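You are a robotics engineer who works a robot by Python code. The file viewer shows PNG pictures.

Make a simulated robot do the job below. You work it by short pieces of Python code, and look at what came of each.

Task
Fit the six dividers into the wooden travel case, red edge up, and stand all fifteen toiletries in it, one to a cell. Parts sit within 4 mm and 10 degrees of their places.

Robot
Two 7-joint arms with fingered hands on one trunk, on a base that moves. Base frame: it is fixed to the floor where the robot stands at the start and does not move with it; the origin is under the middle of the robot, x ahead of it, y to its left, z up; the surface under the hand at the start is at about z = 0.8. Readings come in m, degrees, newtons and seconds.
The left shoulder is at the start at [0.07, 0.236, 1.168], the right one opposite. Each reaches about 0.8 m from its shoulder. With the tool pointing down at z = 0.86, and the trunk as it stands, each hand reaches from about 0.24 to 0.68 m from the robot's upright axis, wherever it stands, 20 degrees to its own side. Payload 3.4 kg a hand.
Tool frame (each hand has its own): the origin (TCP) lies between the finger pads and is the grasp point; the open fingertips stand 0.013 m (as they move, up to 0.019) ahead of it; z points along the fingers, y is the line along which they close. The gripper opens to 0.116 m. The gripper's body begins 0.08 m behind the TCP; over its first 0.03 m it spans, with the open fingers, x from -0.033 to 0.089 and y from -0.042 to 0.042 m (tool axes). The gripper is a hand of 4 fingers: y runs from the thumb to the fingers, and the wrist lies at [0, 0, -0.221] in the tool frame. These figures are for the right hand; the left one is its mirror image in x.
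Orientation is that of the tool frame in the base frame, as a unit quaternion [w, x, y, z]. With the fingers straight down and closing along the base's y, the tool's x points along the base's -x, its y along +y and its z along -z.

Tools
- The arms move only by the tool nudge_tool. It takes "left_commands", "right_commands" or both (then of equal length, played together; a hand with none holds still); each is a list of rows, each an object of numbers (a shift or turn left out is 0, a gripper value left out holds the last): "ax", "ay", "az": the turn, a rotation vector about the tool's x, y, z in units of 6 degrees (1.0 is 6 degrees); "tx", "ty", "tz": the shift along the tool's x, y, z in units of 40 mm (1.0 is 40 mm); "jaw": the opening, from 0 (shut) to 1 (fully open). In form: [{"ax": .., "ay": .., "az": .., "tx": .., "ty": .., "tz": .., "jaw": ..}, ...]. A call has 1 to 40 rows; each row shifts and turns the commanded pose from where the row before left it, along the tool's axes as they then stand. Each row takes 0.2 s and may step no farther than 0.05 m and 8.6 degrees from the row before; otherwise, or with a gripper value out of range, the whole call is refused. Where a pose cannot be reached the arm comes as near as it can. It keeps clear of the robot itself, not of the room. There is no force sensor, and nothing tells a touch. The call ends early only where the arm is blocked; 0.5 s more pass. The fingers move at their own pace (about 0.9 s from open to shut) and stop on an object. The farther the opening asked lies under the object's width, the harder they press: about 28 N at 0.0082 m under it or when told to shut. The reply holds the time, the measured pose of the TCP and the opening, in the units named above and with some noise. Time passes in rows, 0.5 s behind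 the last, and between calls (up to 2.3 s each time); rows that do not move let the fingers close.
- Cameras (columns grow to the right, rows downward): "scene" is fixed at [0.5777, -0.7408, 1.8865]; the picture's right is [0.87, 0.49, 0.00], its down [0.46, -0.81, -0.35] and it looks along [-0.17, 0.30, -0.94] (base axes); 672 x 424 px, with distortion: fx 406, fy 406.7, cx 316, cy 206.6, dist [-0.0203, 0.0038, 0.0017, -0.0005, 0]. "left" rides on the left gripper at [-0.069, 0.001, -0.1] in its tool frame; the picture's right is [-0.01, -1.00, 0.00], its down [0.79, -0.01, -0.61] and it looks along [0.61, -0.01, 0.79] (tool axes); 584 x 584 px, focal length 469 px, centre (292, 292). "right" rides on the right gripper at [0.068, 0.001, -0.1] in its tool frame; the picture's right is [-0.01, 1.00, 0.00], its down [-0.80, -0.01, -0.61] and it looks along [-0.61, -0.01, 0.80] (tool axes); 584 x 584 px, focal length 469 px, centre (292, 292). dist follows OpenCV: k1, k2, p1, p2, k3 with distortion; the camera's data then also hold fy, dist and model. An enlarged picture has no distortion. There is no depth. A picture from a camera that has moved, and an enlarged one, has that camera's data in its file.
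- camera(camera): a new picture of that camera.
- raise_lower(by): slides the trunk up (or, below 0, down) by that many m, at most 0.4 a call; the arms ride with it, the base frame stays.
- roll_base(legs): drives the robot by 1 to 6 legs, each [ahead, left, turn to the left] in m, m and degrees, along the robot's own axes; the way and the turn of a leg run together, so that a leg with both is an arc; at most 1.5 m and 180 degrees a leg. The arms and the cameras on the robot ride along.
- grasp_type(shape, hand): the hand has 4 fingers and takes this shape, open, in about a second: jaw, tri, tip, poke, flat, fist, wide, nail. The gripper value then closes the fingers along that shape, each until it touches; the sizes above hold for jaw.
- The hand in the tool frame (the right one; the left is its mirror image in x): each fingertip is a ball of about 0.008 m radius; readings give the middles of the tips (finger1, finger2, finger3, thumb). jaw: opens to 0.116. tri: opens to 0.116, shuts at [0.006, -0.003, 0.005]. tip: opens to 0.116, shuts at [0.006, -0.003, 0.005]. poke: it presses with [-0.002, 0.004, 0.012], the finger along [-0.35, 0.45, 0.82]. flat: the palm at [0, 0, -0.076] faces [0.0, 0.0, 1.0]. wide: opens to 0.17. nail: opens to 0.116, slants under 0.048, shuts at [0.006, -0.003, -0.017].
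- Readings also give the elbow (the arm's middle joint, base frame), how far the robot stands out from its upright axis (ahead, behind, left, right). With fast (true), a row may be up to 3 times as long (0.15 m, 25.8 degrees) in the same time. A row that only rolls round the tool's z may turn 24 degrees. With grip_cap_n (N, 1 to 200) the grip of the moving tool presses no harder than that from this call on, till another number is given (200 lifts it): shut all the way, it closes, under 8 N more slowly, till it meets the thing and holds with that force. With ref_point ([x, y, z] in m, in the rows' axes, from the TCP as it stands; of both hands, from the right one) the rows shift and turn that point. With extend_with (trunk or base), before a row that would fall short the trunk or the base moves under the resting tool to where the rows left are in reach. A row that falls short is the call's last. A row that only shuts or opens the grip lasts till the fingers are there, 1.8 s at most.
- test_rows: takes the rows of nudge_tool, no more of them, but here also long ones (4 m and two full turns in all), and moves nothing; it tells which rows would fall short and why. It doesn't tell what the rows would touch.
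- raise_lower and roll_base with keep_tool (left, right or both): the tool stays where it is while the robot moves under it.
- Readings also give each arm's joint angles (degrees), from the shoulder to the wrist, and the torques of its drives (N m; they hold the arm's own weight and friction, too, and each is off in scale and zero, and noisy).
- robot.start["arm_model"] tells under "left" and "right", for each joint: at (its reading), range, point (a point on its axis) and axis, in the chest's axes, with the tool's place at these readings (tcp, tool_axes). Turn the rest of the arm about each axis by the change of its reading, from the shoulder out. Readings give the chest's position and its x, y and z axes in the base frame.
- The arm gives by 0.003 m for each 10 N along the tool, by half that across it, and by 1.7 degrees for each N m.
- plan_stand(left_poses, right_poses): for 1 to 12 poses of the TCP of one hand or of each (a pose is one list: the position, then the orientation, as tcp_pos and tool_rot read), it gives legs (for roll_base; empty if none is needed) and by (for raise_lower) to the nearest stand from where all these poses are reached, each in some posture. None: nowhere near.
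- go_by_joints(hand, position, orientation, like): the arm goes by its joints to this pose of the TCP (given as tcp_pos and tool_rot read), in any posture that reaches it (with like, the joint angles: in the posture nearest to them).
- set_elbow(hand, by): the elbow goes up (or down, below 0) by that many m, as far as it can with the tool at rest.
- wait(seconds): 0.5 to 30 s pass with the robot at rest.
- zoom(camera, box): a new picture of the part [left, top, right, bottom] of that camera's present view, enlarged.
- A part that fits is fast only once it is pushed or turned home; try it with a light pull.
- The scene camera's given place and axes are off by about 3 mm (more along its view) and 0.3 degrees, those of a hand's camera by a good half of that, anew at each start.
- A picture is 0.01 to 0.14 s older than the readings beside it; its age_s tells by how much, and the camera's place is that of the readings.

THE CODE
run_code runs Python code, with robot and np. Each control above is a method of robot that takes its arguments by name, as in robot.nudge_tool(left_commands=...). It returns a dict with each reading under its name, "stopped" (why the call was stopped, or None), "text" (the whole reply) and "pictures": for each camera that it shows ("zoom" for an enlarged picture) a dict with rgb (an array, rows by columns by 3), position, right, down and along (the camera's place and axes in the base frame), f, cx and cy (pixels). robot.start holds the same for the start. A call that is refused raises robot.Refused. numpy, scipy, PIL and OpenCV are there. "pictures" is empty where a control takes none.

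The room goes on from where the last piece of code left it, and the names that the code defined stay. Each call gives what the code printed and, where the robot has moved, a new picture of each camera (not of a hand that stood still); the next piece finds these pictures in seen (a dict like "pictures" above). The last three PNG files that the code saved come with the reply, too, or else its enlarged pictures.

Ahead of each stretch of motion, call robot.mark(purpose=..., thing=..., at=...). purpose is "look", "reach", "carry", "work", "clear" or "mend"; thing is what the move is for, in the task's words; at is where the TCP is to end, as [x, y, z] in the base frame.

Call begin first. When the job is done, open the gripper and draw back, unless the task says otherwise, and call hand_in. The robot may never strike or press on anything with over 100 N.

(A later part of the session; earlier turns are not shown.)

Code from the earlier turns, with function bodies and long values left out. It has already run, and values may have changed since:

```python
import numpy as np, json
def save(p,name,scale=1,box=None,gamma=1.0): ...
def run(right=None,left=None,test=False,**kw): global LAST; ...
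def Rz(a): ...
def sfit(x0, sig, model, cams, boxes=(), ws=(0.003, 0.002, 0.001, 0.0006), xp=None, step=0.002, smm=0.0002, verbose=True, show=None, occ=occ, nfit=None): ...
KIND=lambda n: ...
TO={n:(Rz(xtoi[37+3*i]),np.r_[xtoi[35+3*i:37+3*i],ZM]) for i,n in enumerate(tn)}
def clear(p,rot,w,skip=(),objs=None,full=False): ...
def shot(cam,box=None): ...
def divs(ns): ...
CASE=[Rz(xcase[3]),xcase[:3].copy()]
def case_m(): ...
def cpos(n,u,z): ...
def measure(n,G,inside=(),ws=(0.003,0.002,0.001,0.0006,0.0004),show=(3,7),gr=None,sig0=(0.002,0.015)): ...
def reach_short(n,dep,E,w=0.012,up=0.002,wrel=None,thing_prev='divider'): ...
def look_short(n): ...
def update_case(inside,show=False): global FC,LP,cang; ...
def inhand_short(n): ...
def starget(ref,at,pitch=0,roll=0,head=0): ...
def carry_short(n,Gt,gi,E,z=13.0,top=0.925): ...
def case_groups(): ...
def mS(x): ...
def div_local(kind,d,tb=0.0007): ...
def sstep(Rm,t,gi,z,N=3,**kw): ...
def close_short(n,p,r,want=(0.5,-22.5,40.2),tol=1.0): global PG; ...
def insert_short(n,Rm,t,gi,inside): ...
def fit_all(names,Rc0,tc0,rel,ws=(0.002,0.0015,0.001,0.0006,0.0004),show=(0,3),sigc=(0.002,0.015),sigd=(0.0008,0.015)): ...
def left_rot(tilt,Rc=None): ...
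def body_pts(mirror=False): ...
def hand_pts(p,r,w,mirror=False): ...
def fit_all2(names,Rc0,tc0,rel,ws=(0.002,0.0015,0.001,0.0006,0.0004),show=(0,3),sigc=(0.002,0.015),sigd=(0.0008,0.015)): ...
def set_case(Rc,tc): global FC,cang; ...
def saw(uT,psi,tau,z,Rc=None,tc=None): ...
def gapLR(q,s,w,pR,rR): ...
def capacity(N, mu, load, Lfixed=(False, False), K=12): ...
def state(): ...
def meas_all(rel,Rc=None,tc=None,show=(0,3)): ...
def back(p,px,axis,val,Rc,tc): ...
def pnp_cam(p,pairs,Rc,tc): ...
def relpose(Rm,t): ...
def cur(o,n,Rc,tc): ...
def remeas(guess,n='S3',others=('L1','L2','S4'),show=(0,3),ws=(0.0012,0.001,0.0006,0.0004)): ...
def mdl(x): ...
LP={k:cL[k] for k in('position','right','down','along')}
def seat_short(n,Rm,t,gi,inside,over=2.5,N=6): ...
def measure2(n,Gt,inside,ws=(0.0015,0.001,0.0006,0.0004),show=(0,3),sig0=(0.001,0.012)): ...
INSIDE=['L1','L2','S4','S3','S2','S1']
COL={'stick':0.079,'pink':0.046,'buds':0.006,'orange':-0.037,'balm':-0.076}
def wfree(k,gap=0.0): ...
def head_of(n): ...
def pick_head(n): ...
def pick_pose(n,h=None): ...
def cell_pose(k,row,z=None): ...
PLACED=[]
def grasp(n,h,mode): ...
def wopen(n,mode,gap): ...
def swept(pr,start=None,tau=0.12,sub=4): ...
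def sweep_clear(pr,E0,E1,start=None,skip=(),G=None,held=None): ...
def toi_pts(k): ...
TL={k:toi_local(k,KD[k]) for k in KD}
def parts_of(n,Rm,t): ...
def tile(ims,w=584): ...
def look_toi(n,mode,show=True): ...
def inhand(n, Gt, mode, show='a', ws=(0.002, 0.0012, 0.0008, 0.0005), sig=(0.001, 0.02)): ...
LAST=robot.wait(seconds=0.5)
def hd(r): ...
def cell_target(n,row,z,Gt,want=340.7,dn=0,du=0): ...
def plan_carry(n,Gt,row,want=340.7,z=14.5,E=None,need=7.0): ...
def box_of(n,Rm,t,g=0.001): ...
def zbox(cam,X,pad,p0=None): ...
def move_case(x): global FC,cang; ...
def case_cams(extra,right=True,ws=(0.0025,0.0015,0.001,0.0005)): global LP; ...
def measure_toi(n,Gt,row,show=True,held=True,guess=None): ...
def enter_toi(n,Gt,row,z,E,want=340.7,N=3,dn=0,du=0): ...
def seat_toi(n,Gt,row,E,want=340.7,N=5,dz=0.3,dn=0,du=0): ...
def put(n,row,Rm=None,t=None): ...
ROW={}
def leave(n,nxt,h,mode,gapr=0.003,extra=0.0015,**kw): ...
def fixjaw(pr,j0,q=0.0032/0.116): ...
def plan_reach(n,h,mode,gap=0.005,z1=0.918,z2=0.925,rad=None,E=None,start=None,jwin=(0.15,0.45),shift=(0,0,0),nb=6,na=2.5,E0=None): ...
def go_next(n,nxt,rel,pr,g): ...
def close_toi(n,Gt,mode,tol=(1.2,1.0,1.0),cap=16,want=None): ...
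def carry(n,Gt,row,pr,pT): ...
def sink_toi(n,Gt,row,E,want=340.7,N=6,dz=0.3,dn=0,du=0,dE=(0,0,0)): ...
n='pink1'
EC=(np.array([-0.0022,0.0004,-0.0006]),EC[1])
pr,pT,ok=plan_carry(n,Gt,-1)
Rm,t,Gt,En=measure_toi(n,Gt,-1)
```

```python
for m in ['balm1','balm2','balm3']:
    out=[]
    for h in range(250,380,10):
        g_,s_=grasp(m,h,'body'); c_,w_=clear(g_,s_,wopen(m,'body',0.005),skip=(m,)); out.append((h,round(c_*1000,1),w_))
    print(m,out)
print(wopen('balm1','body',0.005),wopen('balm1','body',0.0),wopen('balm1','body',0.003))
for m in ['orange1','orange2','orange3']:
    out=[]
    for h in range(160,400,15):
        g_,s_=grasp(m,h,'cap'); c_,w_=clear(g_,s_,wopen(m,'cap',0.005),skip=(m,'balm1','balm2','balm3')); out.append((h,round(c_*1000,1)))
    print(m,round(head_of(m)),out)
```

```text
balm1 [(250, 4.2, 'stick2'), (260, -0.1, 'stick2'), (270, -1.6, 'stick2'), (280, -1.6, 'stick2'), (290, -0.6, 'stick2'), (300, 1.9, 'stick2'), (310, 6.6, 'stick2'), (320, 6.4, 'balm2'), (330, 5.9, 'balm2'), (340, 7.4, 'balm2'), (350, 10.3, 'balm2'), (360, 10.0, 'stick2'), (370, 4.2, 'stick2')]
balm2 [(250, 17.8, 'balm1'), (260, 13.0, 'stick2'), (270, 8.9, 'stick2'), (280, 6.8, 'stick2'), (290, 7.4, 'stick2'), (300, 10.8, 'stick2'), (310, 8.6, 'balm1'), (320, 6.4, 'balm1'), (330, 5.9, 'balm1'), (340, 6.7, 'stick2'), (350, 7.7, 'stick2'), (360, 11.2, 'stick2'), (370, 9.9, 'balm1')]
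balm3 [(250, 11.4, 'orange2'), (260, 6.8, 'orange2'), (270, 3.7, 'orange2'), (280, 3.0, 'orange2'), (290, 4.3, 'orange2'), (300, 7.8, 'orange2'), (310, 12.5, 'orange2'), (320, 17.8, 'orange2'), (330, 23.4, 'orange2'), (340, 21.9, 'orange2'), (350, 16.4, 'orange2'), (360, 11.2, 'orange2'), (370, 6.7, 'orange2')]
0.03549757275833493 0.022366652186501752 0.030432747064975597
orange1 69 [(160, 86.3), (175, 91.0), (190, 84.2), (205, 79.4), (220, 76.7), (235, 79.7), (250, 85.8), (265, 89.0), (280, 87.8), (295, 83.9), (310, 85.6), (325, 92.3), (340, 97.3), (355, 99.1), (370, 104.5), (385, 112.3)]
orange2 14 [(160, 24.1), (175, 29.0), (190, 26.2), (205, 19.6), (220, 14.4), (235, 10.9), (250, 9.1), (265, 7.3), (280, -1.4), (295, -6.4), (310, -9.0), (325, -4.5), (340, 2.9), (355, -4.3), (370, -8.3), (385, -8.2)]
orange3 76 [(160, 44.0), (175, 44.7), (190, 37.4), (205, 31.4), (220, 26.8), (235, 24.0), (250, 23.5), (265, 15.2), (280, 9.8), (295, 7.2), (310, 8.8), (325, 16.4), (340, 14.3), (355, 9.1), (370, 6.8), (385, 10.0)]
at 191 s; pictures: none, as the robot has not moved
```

```python
rel,pr,g,c=leave('pink1','balm3',340.7,'body',gapr=0.005,extra=0.001,gap=0.006)
t_=run(rel+pr,test=True)
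if 'every row is in reach' in t_['text'] and c.min()>2:
    go_next('pink1','balm3',rel,pr,g); n='balm3'
    p,r,Gt=look_toi(n,'body'); save(shot('left',[165,170,425,430]),'b')
```

```text
release opening 25.7 {'pink1': 5.0, 'S1': 15.2, 'S2': 16.1, 'pink2': 24.5}
balm3 20 rows; jaw 39.0 clearance [(0, 5.1, 'pink1'), (1, 5.4, 'pink1'), (2, 3.4, 'pink1'), (3, 8.8, 'pink1'), (18, 9.1, 'balm3'), (19, 6.0, 'balm3'), (20, 5.8, 'balm3'), (21, 6.0, 'balm3'), (22, 6.0, 'balm3')]
every row is in reach
right fingertips at the last pose, as now bent (base frame): [[0.56, -0.826, 0.872], [0.527, -0.807, 0.873], [0.53, -0.798, 0.873], [0.568, -0.804, 0.873]]
right rows 1 t 192.2 cmd [ 0.5048 -0.1405  0.8832] err mm [-1.6 -1.3 -3.5] deg [-0.43 -0.13 -0.01] open 0.0251 q [88.6, 6.8, -99.1, 87.9, -92.3, 81.9, 12.4] tau [16.14, -0.67, 4.46, 0.21, 0.08, -0.05, 0.04]
right rows 20 t 197.5 cmd [ 0.5467 -0.8085  0.8748] err mm [ 0.6 -0.3  0.9] deg [-0.14 -0.18  0.17] open 0.039 q [82.0, 67.6, -93.1, 45.3, -84.7, 79.9, -93.3] tau [12.85, 0.68, 3.04, -0.51, 0.06, -0.1, 0.08]
fit [(251, 0.07), (111, 0.06)]
cam [-0.3  0.6 -0.3  0.7  0.8  0.9] obj [ 0.37 -0.26] 0.0 true-cmd [ 1.  -0.4  1.6] in hand [-2.   0.9 66.8] [-180.    -0.2    1.8] {'balm3': 4.7, 'orange2': 24.7, 'buds3': 46.0, 'stick2': 53.5}
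at 198 s; pictures: scene, right, a.png, b.png
```

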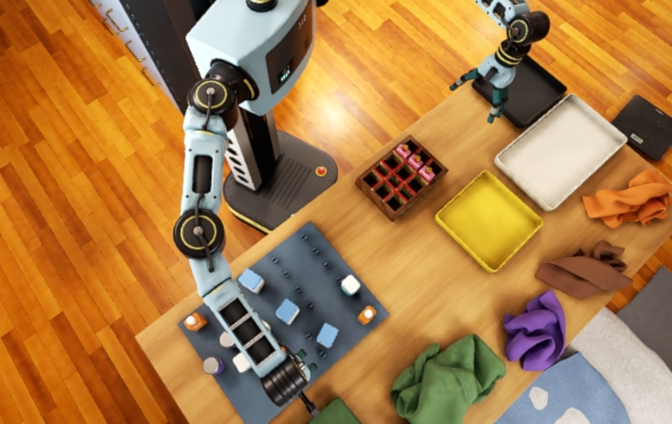

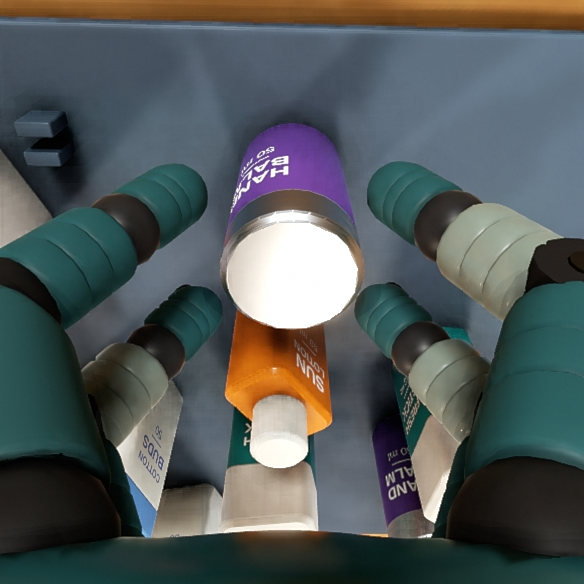

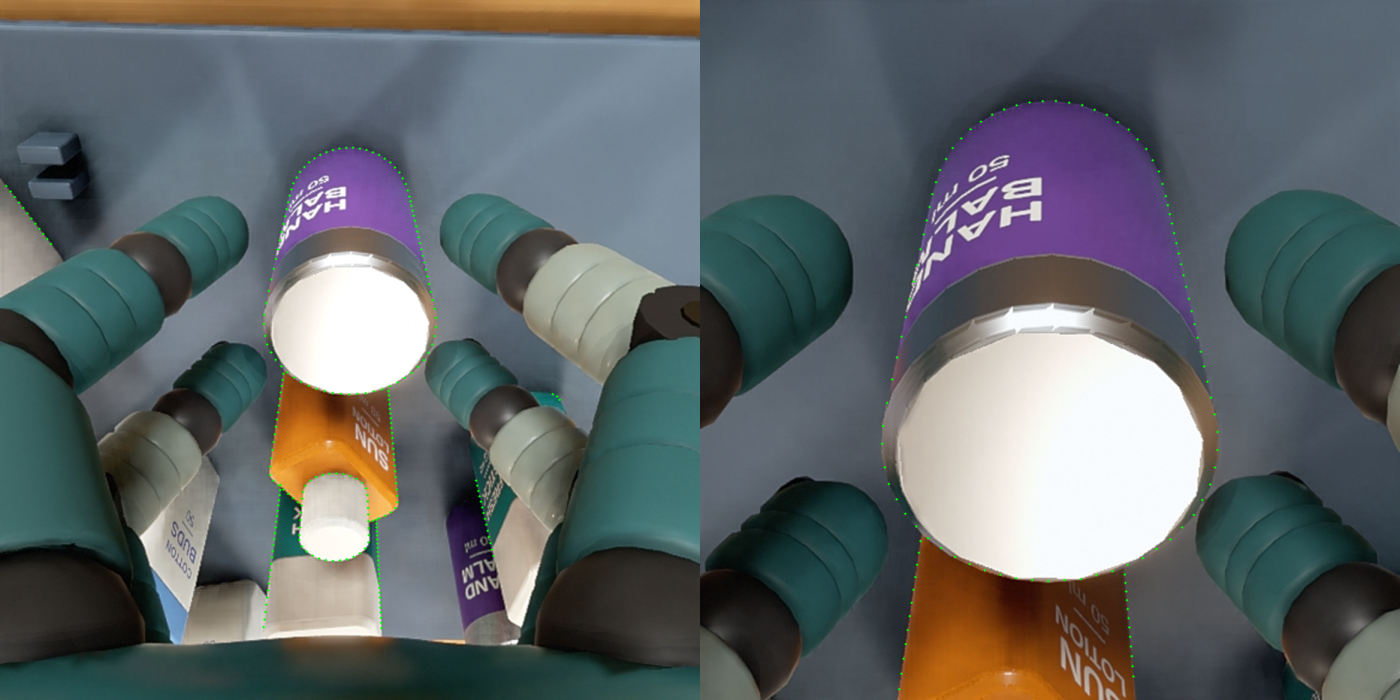

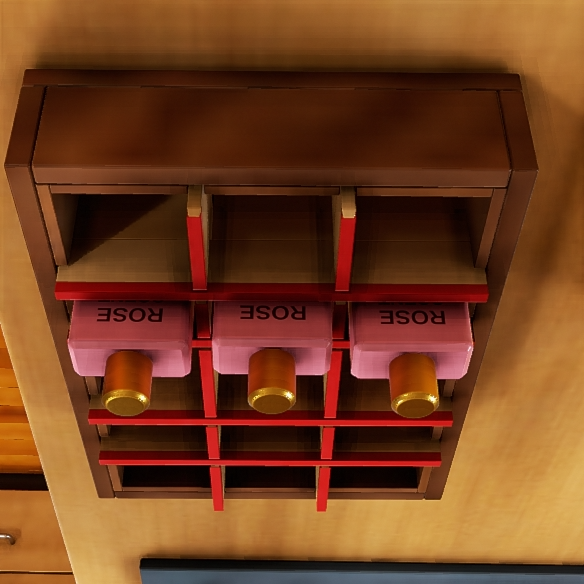

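```python
Gt=close_toi(n,Gt,'body',tol=(1.0,0.8,1.0),cap=14)
pr,pT,ok=plan_carry(n,Gt,1,E=(np.array([-0.0030,0.0004,-0.0006]),EC[1]))
```

```text
right rows 3 t 199.0 cmd [ 0.5446 -0.8087  0.8748] err mm [ 1.7 -0.1 -0.1] deg [-0.14 -0.18  0.29] open 0.0175 q [81.9, 68.3, -93.1, 46.5, -84.8, 79.8, -92.9] tau [12.77, 1.1, 3.11, -0.57, 0.11, -0.11, 0.04]
[[0.019, 0.017, 0.0047], [-0.0187, 0.0149, 0.0044], [-0.0189, -0.0143, 0.0045], [0.0195, -0.0148, 0.0034]]
fit [(51, 0.08), (50, 0.07)]
 in hand [ 0.  -0.3 66.7] [-179.5    0.2    1.8] sd [0.5 0.1 0.5 3.  7.2 0.1]
balm3 18 rows, heading 341 -> 341 top 0.9 0.905 ok True [(17, 8.6, '*L2'), (18, 4.5, '*L2'), (19, 4.5, '*L2'), (20, 4.5, '*L2')]
at 199 s; pictures: scene, right, a.png
```

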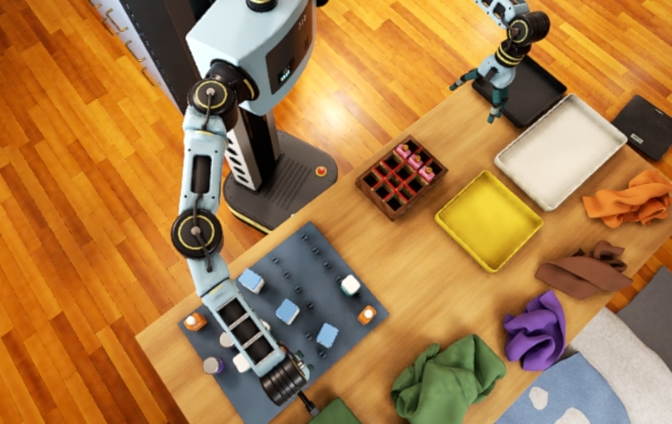

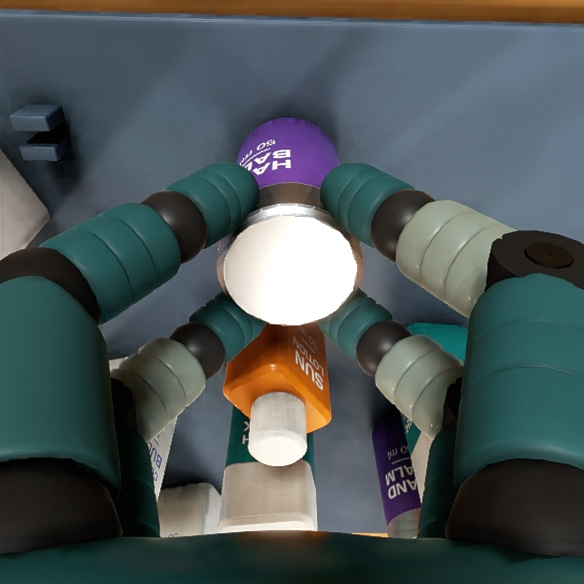

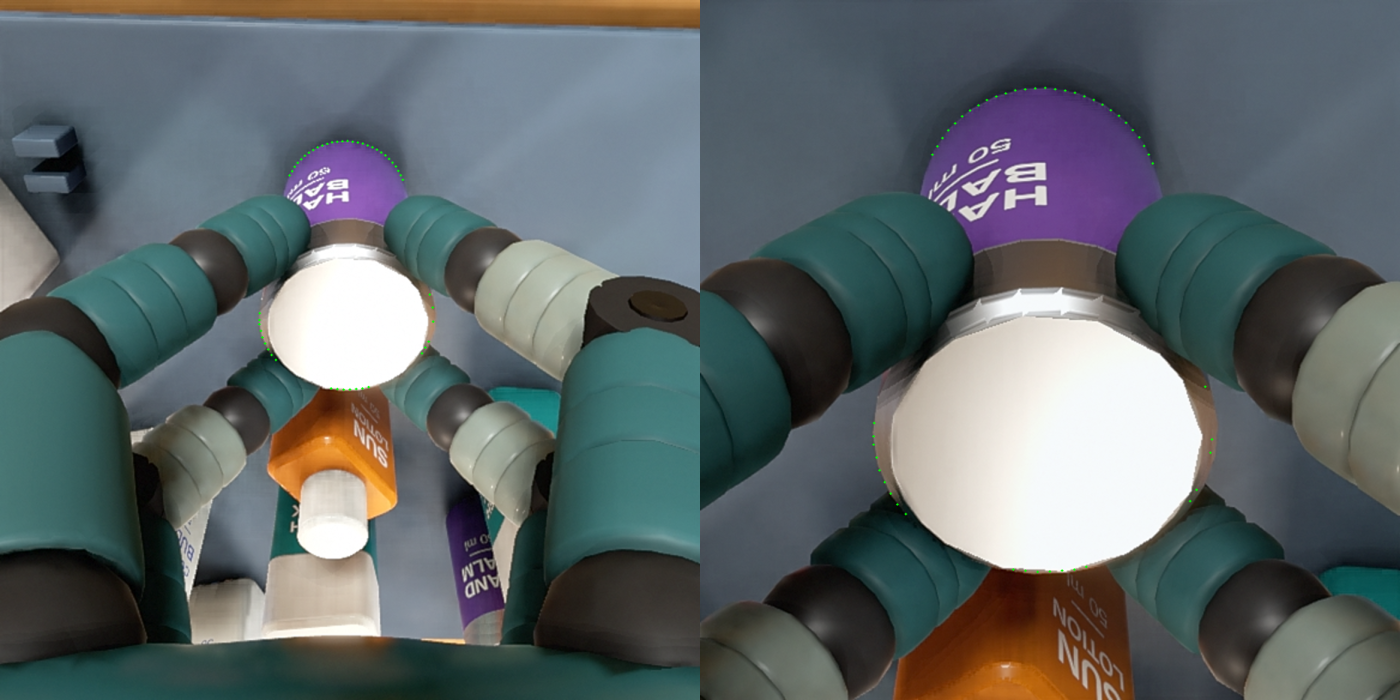

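```python
Rm,t,Gt,En=carry(n,Gt,1,pr,pT); print(LAST['right_fingertips'])
```

```text
right rows 18 t 203.9 cmd [ 0.5714 -0.2935  0.926 ] err mm [-1.4  0.   0.3] deg [-0.22  0.06  0.17] open 0.0169 q [90.4, 31.9, -92.9, 92.8, -89.8, 87.5, -9.8] tau [17.25, -0.81, 4.97, 0.04, 0.04, -0.11, 0.01]
fit [(44, 0.09), (44, 0.06)]
 in hand [ 0.1 -0.1 66.7] [179.1   0.8   1.8] sd [0.6 0.2 0.6 3.6 8.8 0.1]
fit [(148, 0.07), (643, 0.1), (29, 0.22), (92, 0.17)]
 case [ 0.2  -0.09] 0.02 right cam [ 0.9  0.5  0.2  0.5 -0.1  0.4] left [ 0.3  0.5  0.5  0.5  0.4 -0.5]
fit [(44, 0.07), (46, 0.07), (91, 0.14), (36, 0.08)]
  balm3 bottom off cell [ 1.8 -0.6 17.8] lean n,u [-0.1  1.3] yaw -1.8 | change [ 0.2 -0.2  0.3] [-0.1  0.4 -0. ] true-cmd [-1.4 -0.7  2.4] in hand [ 0.2 -0.1 66.3] [179.    0.4   1.8]
[[0.02, 0.0148, 0.0042], [-0.0183, 0.0146, 0.0036], [-0.0189, -0.0143, 0.0045], [0.0187, -0.0147, 0.004]]
at 204 s; pictures: scene, right, a.png
```

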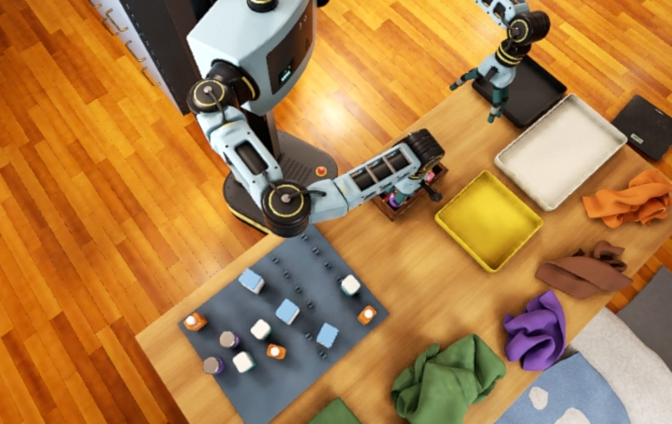

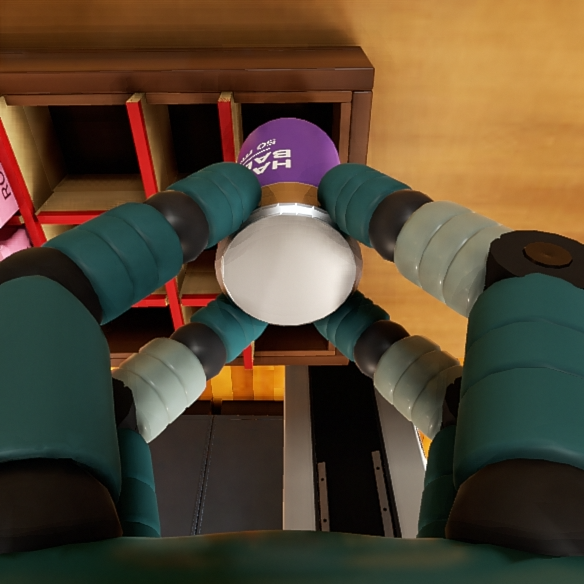

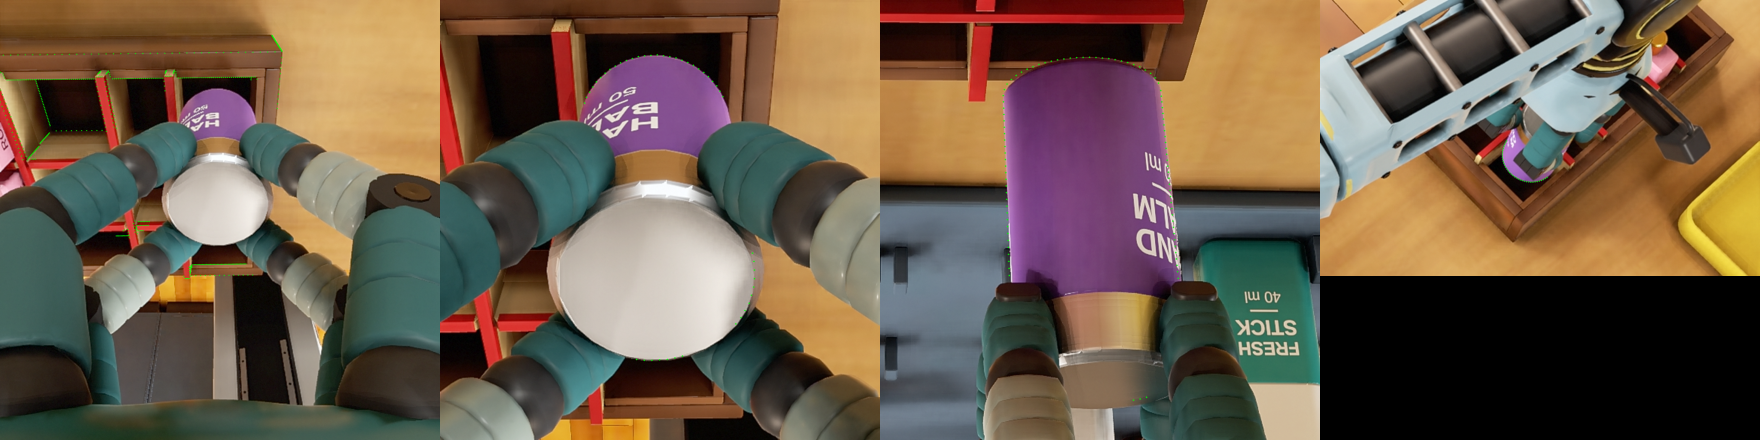

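```python
enter_toi(n,Gt,1,3.0,(np.array([-0.0016,-0.0008,0.0010]),En[1]))
Rm,t,Gt,En=measure_toi(n,Gt,1)
```

```text
right rows 3 t 205.2 cmd [ 0.5697 -0.2937  0.9125] err mm [-0.9 -0.6  0.5] deg [-0.25  0.04  0.2 ] open 0.0169 q [88.8, 32.9, -93.3, 93.8, -90.9, 85.2, -9.6] tau [16.63, -0.59, 4.75, 0.32, -0.02, -0.17, 0.03]
 force [-0.2 -0.2  1.1]
fit [(45, 0.07), (45, 0.06)]
 in hand [ 0.2 -0.1 66.4] [179.    0.6   1.8] sd [0.6 0.2 0.6 3.6 8.8 0.1]
fit [(134, 0.09), (635, 0.1), (26, 0.19), (68, 0.15)]
 case [ 0.1 -0.1] 0.02 right cam [ 0.9  1.6  0.3 -1.2  1.1 -0.5] left [ 0.1  0.1  0.   0.2  0.2 -0.3]
fit [(46, 0.09), (46, 0.08), (78, 0.11), (19, 0.09)]
  balm3 bottom off cell [-0.8  0.3  5.2] lean n,u [0.4 0.3] yaw -1.9 | change [ 0.3 -0.4  0.9] [-0.2  0.5 -0. ] true-cmd [-2.1 -0.2  2.6] in hand [ 0.3 -0.  65.7] [178.9   0.1   1.9]
at 205 s; pictures: scene, right, a.png
```

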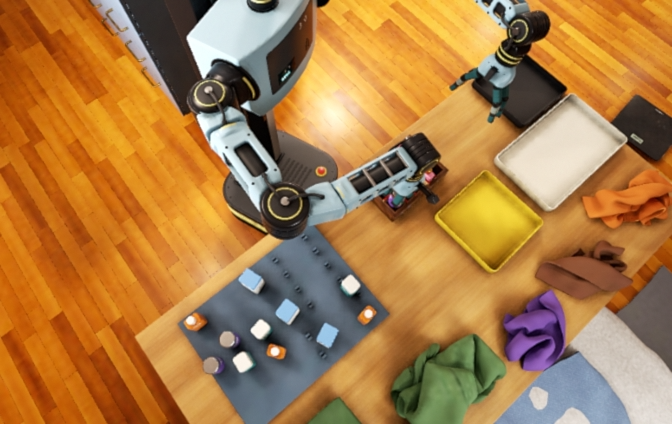

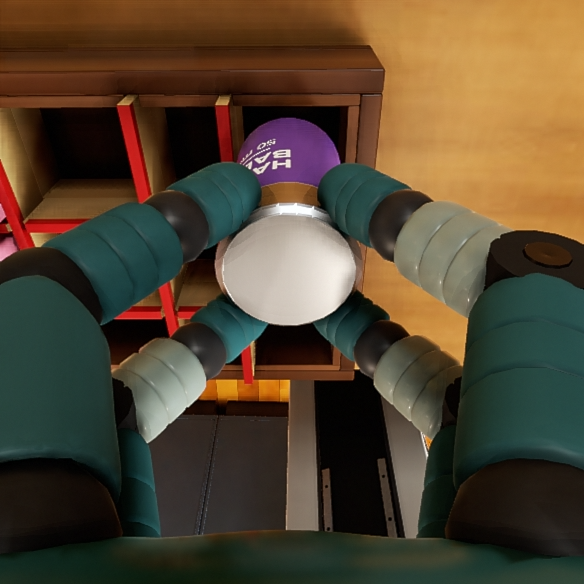

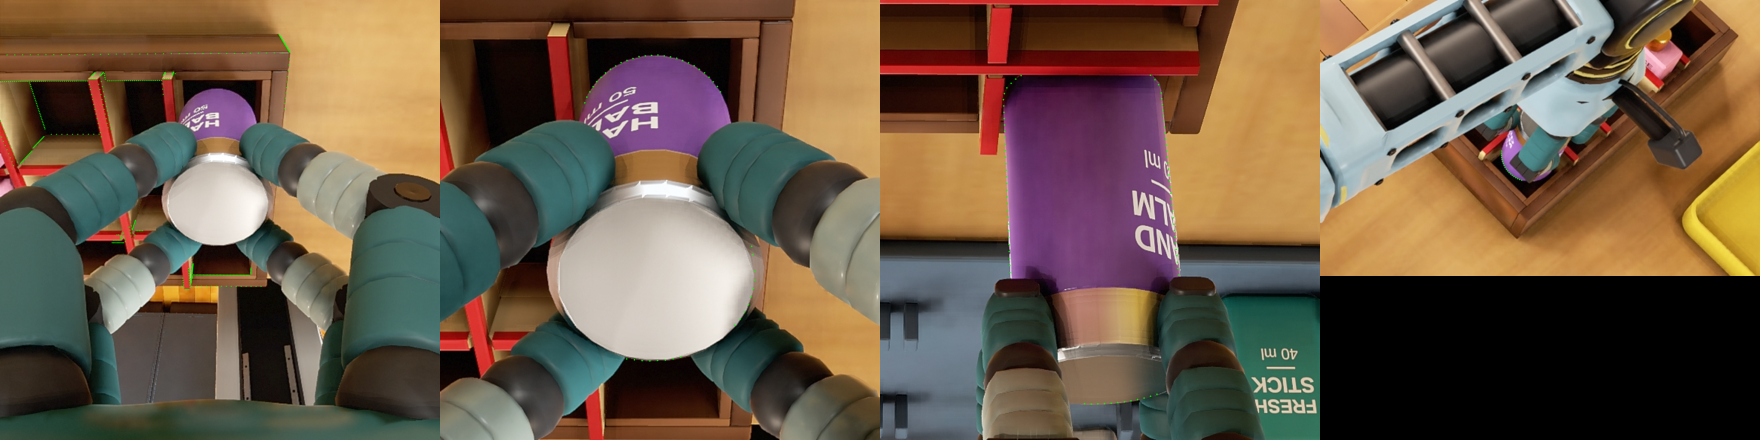

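```python
F=seat_toi(n,Gt,1,(np.array([-0.0018,-0.0008,0.0014]),En[1]),dz=0.0)
Rm,t,Gt,En=measure_toi(n,Gt,1)
put(n,1,Rm,t); rel,pr,g,c=leave(n,'balm1',343,'body',gapr=0.005,extra=0.001,gap=0.005,E=(-0.0005,-0.0004,0.0018))
```

```text
right rows 5 t 206.8 cmd [ 0.5695 -0.2937  0.8763] err mm [-2.3  0.9  0.8] deg [-0.11 -0.03  0.34] open 0.0171 q [85.3, 32.5, -95.3, 93.1, -94.3, 81.1, -9.5] tau [16.8, -0.25, 4.69, 0.51, 0.13, -0.1, 0.01]
 force [ 0.7  0.2 -0.5]
fit [(43, 0.17), (34, 0.15)]
 in hand [-3.2  1.1 66.8] [178.3  -2.9   1.9] sd [0.6 0.1 0.6 5.3 7.7 0.1]
fit [(187, 0.1), (670, 0.1), (24, 0.14), (62, 0.15)]
 case [-0.   -0.01] 0.01 right cam [ 0.5  1.  -0.4  2.  -0.6 -0. ] left [-0.1  0.  -0.   0.1  0.2 -0.4]
fit [(30, 0.12), (31, 0.11), (20, 0.19), None]
  balm3 bottom off cell [ -3.6   0.3 -31.8] lean n,u [3.  0.6] yaw -1.9 | change [ 0.9 -0.3  1.3] [-0.2  0.   0. ] true-cmd [-2.3  1.2  1.7] in hand [-2.2  1.5 65.6] [178.1  -2.9   1.9]
release opening 36.5 {'balm3': 4.9, 'L2': 9.9, 'S4': 11.2, 'S3': 25.0}
balm1 18 rows; jaw 36.5 clearance [(0, 4.7, 'balm3'), (1, 4.6, 'balm3'), (2, 4.4, 'balm3'), (16, 7.9, 'balm1'), (17, 4.7, 'balm1'), (18, 4.6, 'balm1'), (19, 4.8, 'balm1'), (20, 4.8, 'balm1')]
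at 207 s; pictures: scene, right, a.png
```

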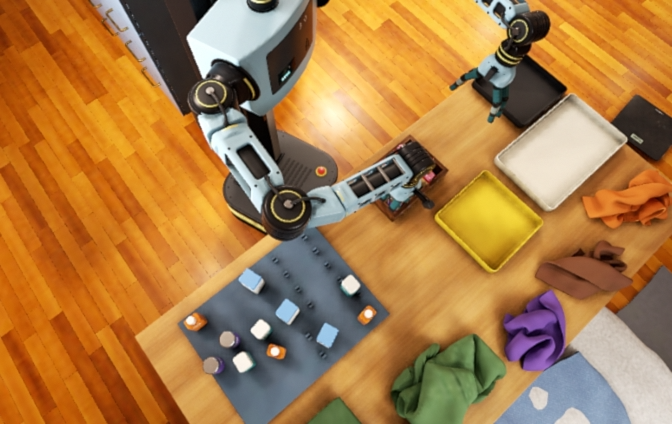

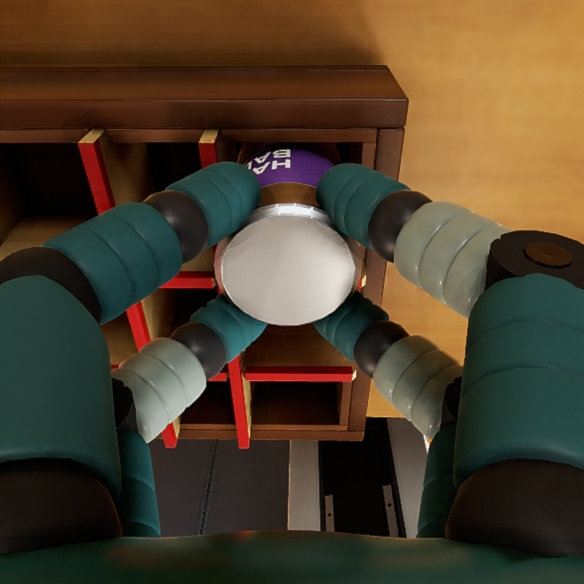

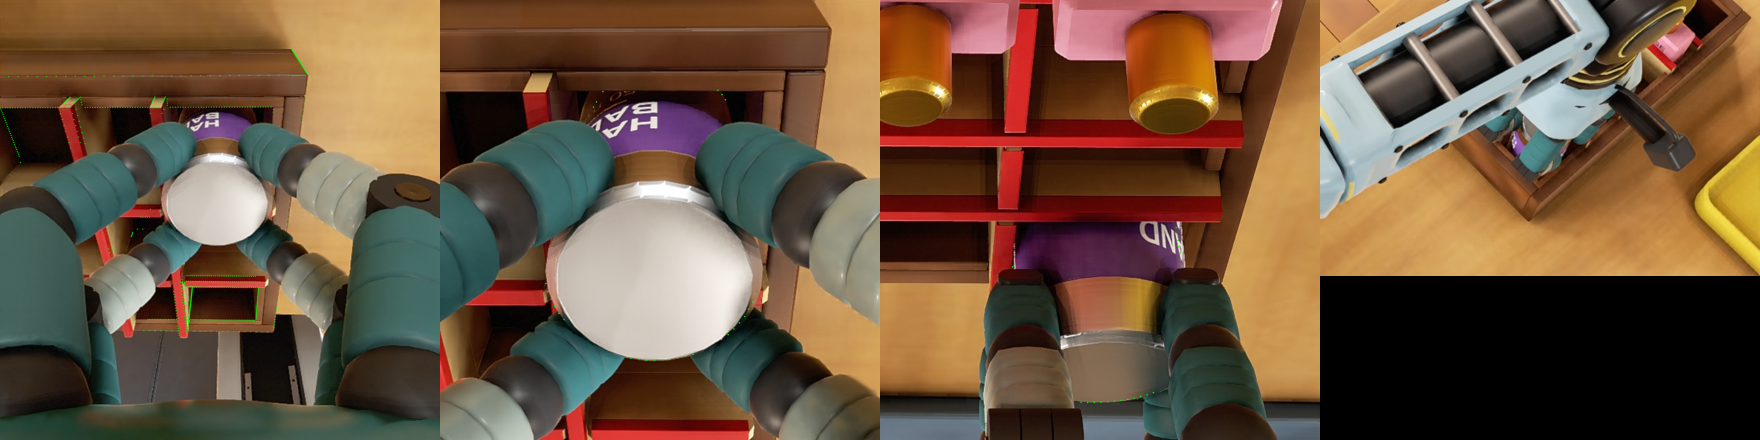

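```python
go_next('balm3','balm1',rel,pr,g); n='balm1'
p,r,Gt=look_toi(n,'body'); save(shot('left',[165,170,425,430]),'b')
```

```text
right rows 1 t 207.8 cmd [ 0.5695 -0.2937  0.8763] err mm [-2.   0.8  0.5] deg [-0.11 -0.03  0.34] open 0.0391 q [85.2, 32.5, -95.3, 93.0, -94.3, 81.1, -9.5] tau [16.25, -0.68, 4.51, 0.45, 0.12, -0.15, 0.02]
right rows 18 t 212.5 cmd [ 0.3742 -0.8163  0.8748] err mm [ 0.8 -1.2  2.8] deg [-0.12 -0.06  0.08] open 0.0356 q [87.4, 106.2, -99.7, 87.9, -88.8, 77.7, -91.4] tau [1.91, 0.06, 4.52, 0.02, 0.11, -0.09, 0.05]
fit [(268, 0.08), (131, 0.08)]
cam [-0.8  2.9  1.   1.8  0.3 -2.2] obj [0.05 0.04] 0.0 true-cmd [-0.8 -0.8  3. ] in hand [ 0.2 -0.6 68.2] [180.   -0.1   2.2] {'balm1': 4.6, 'balm2': 8.1, 'stick1': 12.7, 'stick2': 19.8}
at 213 s; pictures: scene, right, a.png, b.png
```

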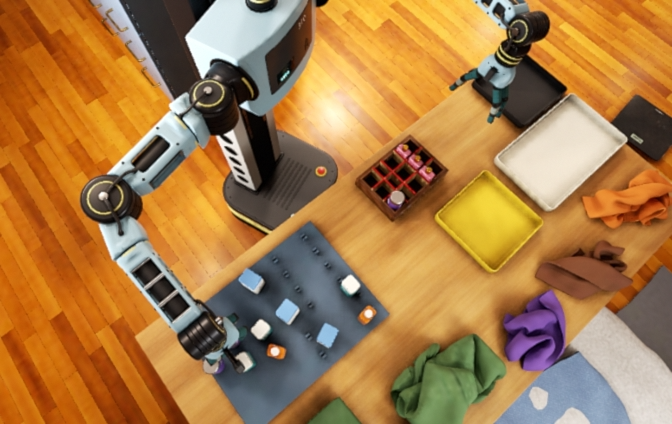

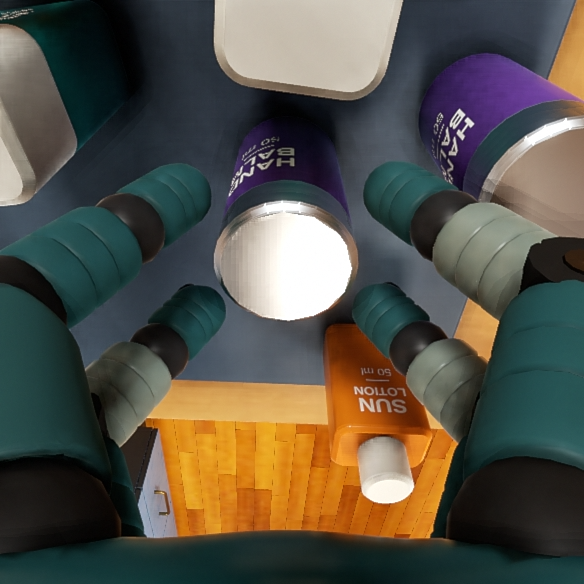

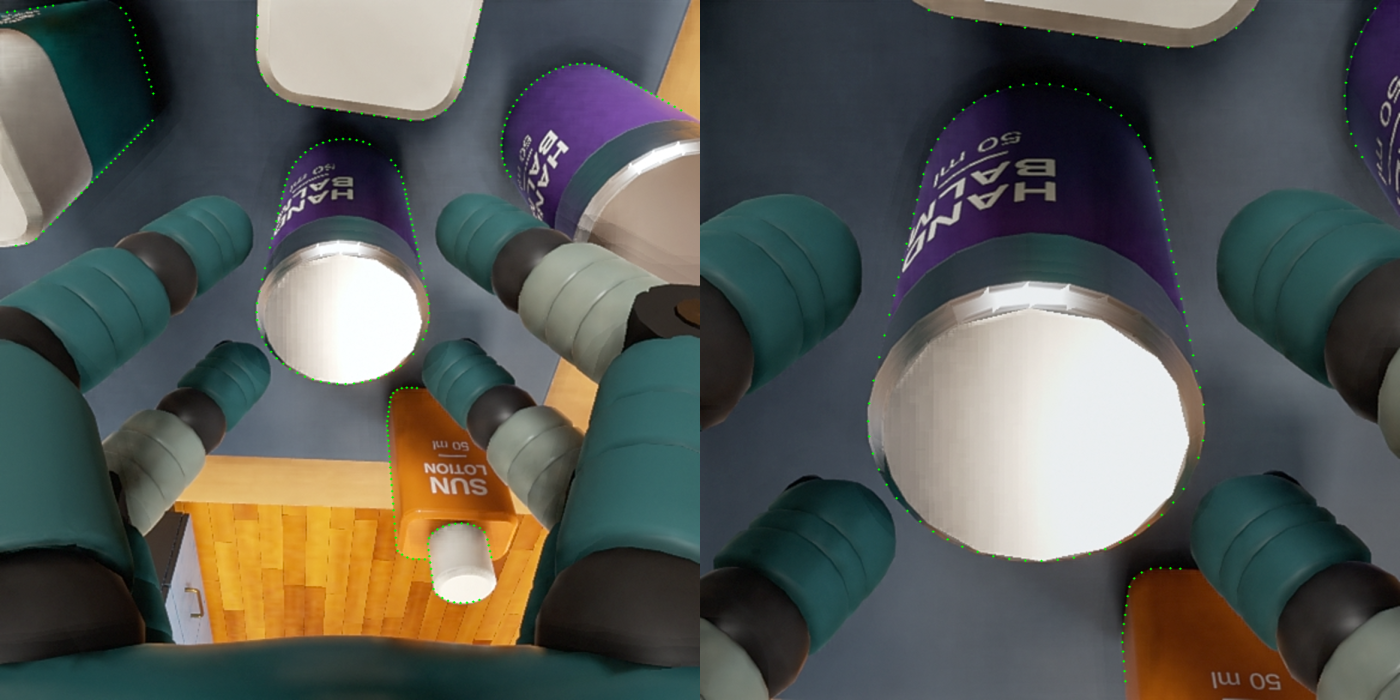

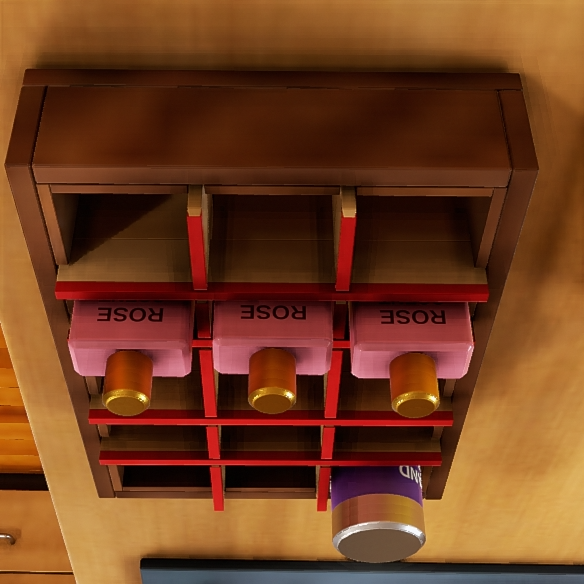

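```python
def survey(names,show='b'):
    C,M,oc=case_cams([],right=False); bx=case_m()[1]+divs(INSIDE)[1]; ims=[]
    for m in names:
        Rm,t=TO[m]; V=np.concatenate([q[0] for q in parts_of(m,Rm,t)]); V=V[V[:,2]>CASE[1][2]]
        pics=[{**shot('left',zbox('left',V,12)),**LP},shot('scene',zbox('scene',V,4))]
        pose=lambda x:(Rm@Rz(x[3]),t+CASE[0]@x[:3]); rest=[q for k in PLACED if k!=m for q in parts_of(k,*TO[k])]
        x,sd,im=sfit(np.zeros(4),[.0012,.0012,.0012,.02 if KIND(m)!='balm' else 1e-4],lambda x:parts_of(m,*pose(x))+rest,lambda x:pics,boxes=bx,ws=(0.002,0.001,0.0006),occ=oc,nfit=len(TL[KIND(m)]),step=0.0015,show=[0,1])
        R2,t2=pose(x); off=CASE[0].T@(t2-cpos(0.045*ROW[m],COL[KIND(m)],0))*1000; Rc=CASE[0].T@R2
        print('  placed',m,'off',np.round(off,1),'yaw',round((np.degrees(np.arctan2(Rc[1,0],Rc[0,0]))+90)%180-90,1),'sd',np.round(sd[:3]*1000,1))
        TO[m]=(R2,t2); ims+=im
    if show: save(tile(ims,min(440,1760//len(ims))),show)
survey(['balm3','pink1'])
Gt=close_toi(n,Gt,'body',tol=(1.0,0.9,1.5),cap=14)
pr,pT,ok=plan_carry(n,Gt,0,E=(np.array([-0.0017,-0.0002,0.0012]),EC[1]))
```

```text
fit [(618, 0.11), (658, 0.17), (597, 0.12)]
 case [-0.3   0.18] -0.04 right cam [ 0.  0. -0. -0. -0.  0.] left [ 0.1  1.   0.8  0.7 -0.5  0.4]
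fit [(70, 0.09), (73, 0.18)]
  placed balm3 off [ -0.5   0.6 -32. ] yaw -1.9 sd [0.1 0.1 0.1]
fit [(85, 0.08), (77, 0.09)]
  placed pink1 off [ -0.1  -0.9 -32.1] yaw -0.2 sd [0.1 0.1 0.1]
right rows 2 t 214.1 cmd [ 0.3742 -0.8163  0.8748] err mm [ 1.2 -1.1  2.8] deg [-0.12 -0.06  0.08] open 0.0156 q [87.4, 106.2, -99.7, 87.9, -88.8, 77.7, -91.3] tau [2.93, 0.26, 4.57, -0.41, 0.13, -0.1, 0.0]
[[0.0186, 0.016, 0.0034], [-0.0192, 0.0145, 0.0041], [-0.019, -0.0145, 0.003], [0.0192, -0.0133, 0.0036]]
fit [(47, 0.08), (49, 0.05)]
 in hand [ 0.9 -0.4 67.3] [-179.     0.4    2.2] sd [0.5 0.1 0.5 2.6 7.3 0.1]
balm1 18 rows, heading 343 -> 341 top 0.9 0.885 ok True [(16, 6.5, '*balm3'), (17, 6.5, '*balm3'), (18, 4.3, '*L1'), (19, 4.3, '*L1'), (20, 4.3, '*L1')]
at 214 s; pictures: scene, right, b.png, a.png
```

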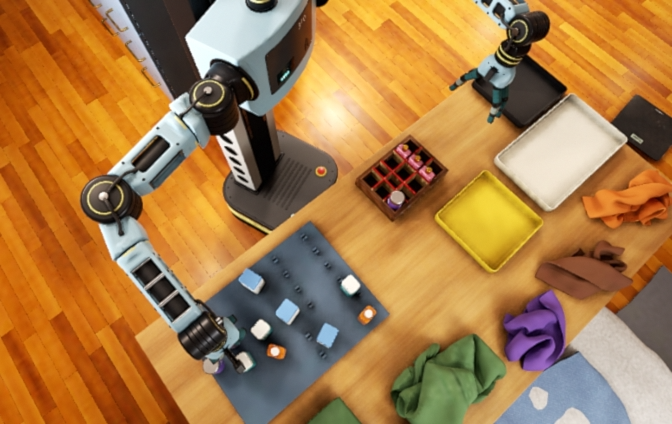

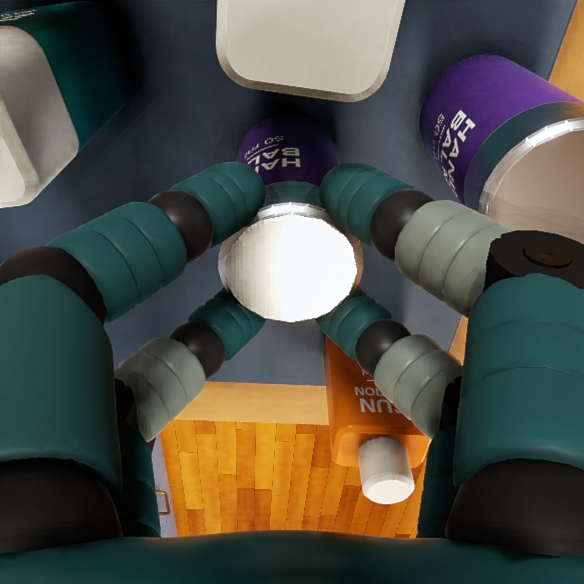

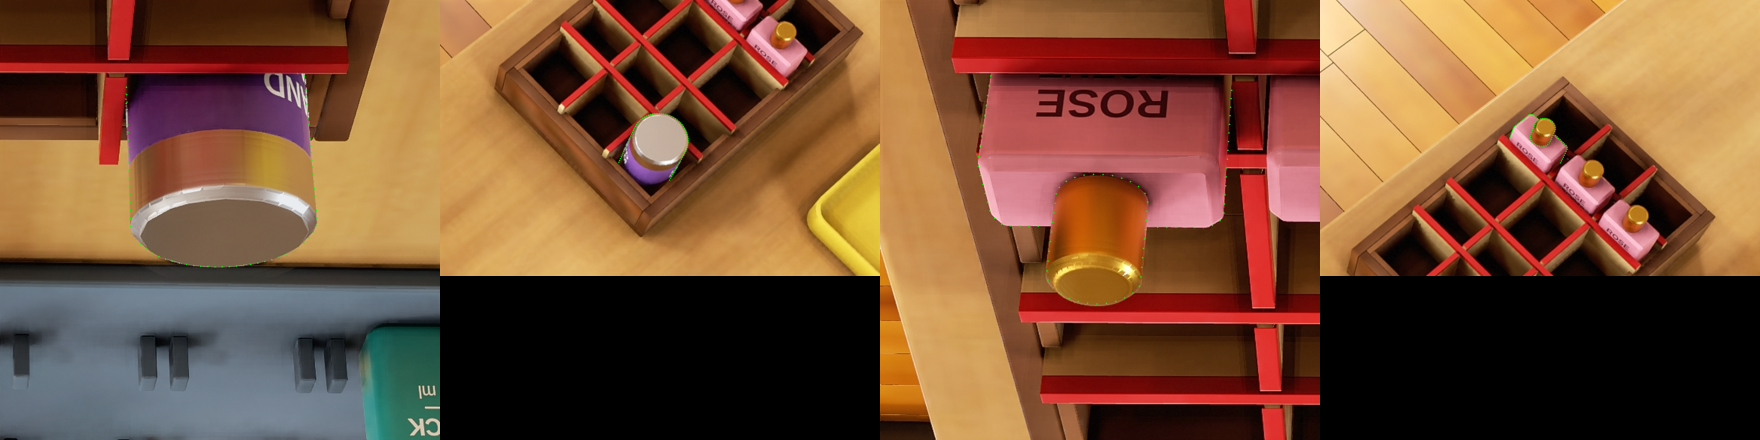

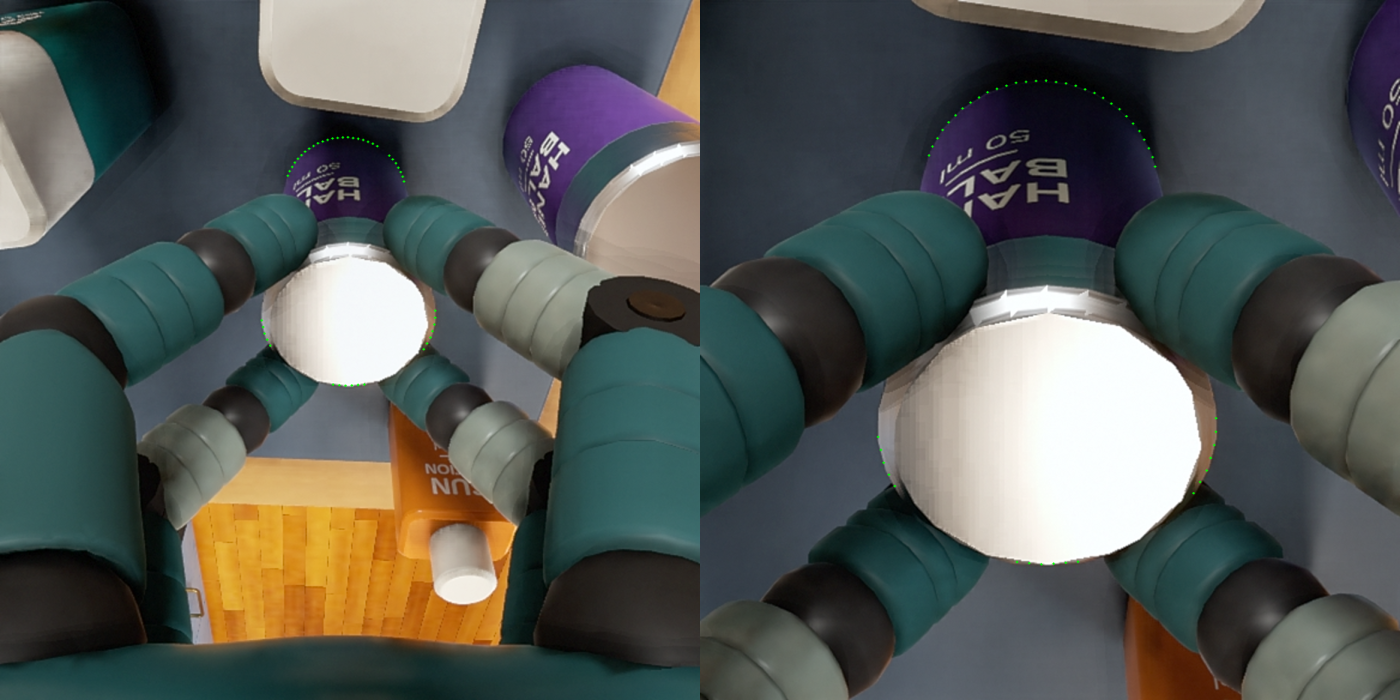

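```python
Rm,t,Gt,En=carry(n,Gt,0,pr,pT); print(LAST['right_fingertips'])
```

```text
right rows 18 t 219.2 cmd [ 0.5272 -0.2774  0.9248] err mm [-1.   0.4 -2. ] deg [-0.32  0.2   0.29] open 0.0146 q [87.7, 32.9, -91.3, 102.2, -92.1, 88.8, -1.2] tau [16.57, -1.18, 4.73, 0.02, 0.19, -0.01, -0.02]
fit [(46, 0.05), (48, 0.07)]
 in hand [ 0.8  0.2 67.1] [-179.9    0.1    2.2] sd [0.5 0.1 0.5 2.7 7.8 0.1]
fit [(150, 0.1), (555, 0.09), (207, 0.22), (258, 0.11)]
 case [ 0.07 -0.06] 0.02 right cam [-0.1  0.5 -1.2 -0.5 -0.7  0.3] left [-0.1 -0.6 -0.8 -0.1 -0.1  0.1]
fit [(39, 0.09), (40, 0.07), (92, 0.1), (40, 0.09)]
  balm1 bottom off cell [-0.1 -0.4 12.6] lean n,u [0.3 0.9] yaw -2.3 | change [-0.5 -0.2 -0.5] [-0.1 -0.1  0. ] true-cmd [-1.2 -0.2 -0.5] in hand [ 0.6  0.2 67.5] [-179.9    0.3    2.2]
[[0.0198, 0.0149, 0.0033], [-0.0197, 0.0138, 0.0033], [-0.0196, -0.0147, 0.0033], [0.0192, -0.0133, 0.0036]]
at 219 s; pictures: scene, right, a.png
```

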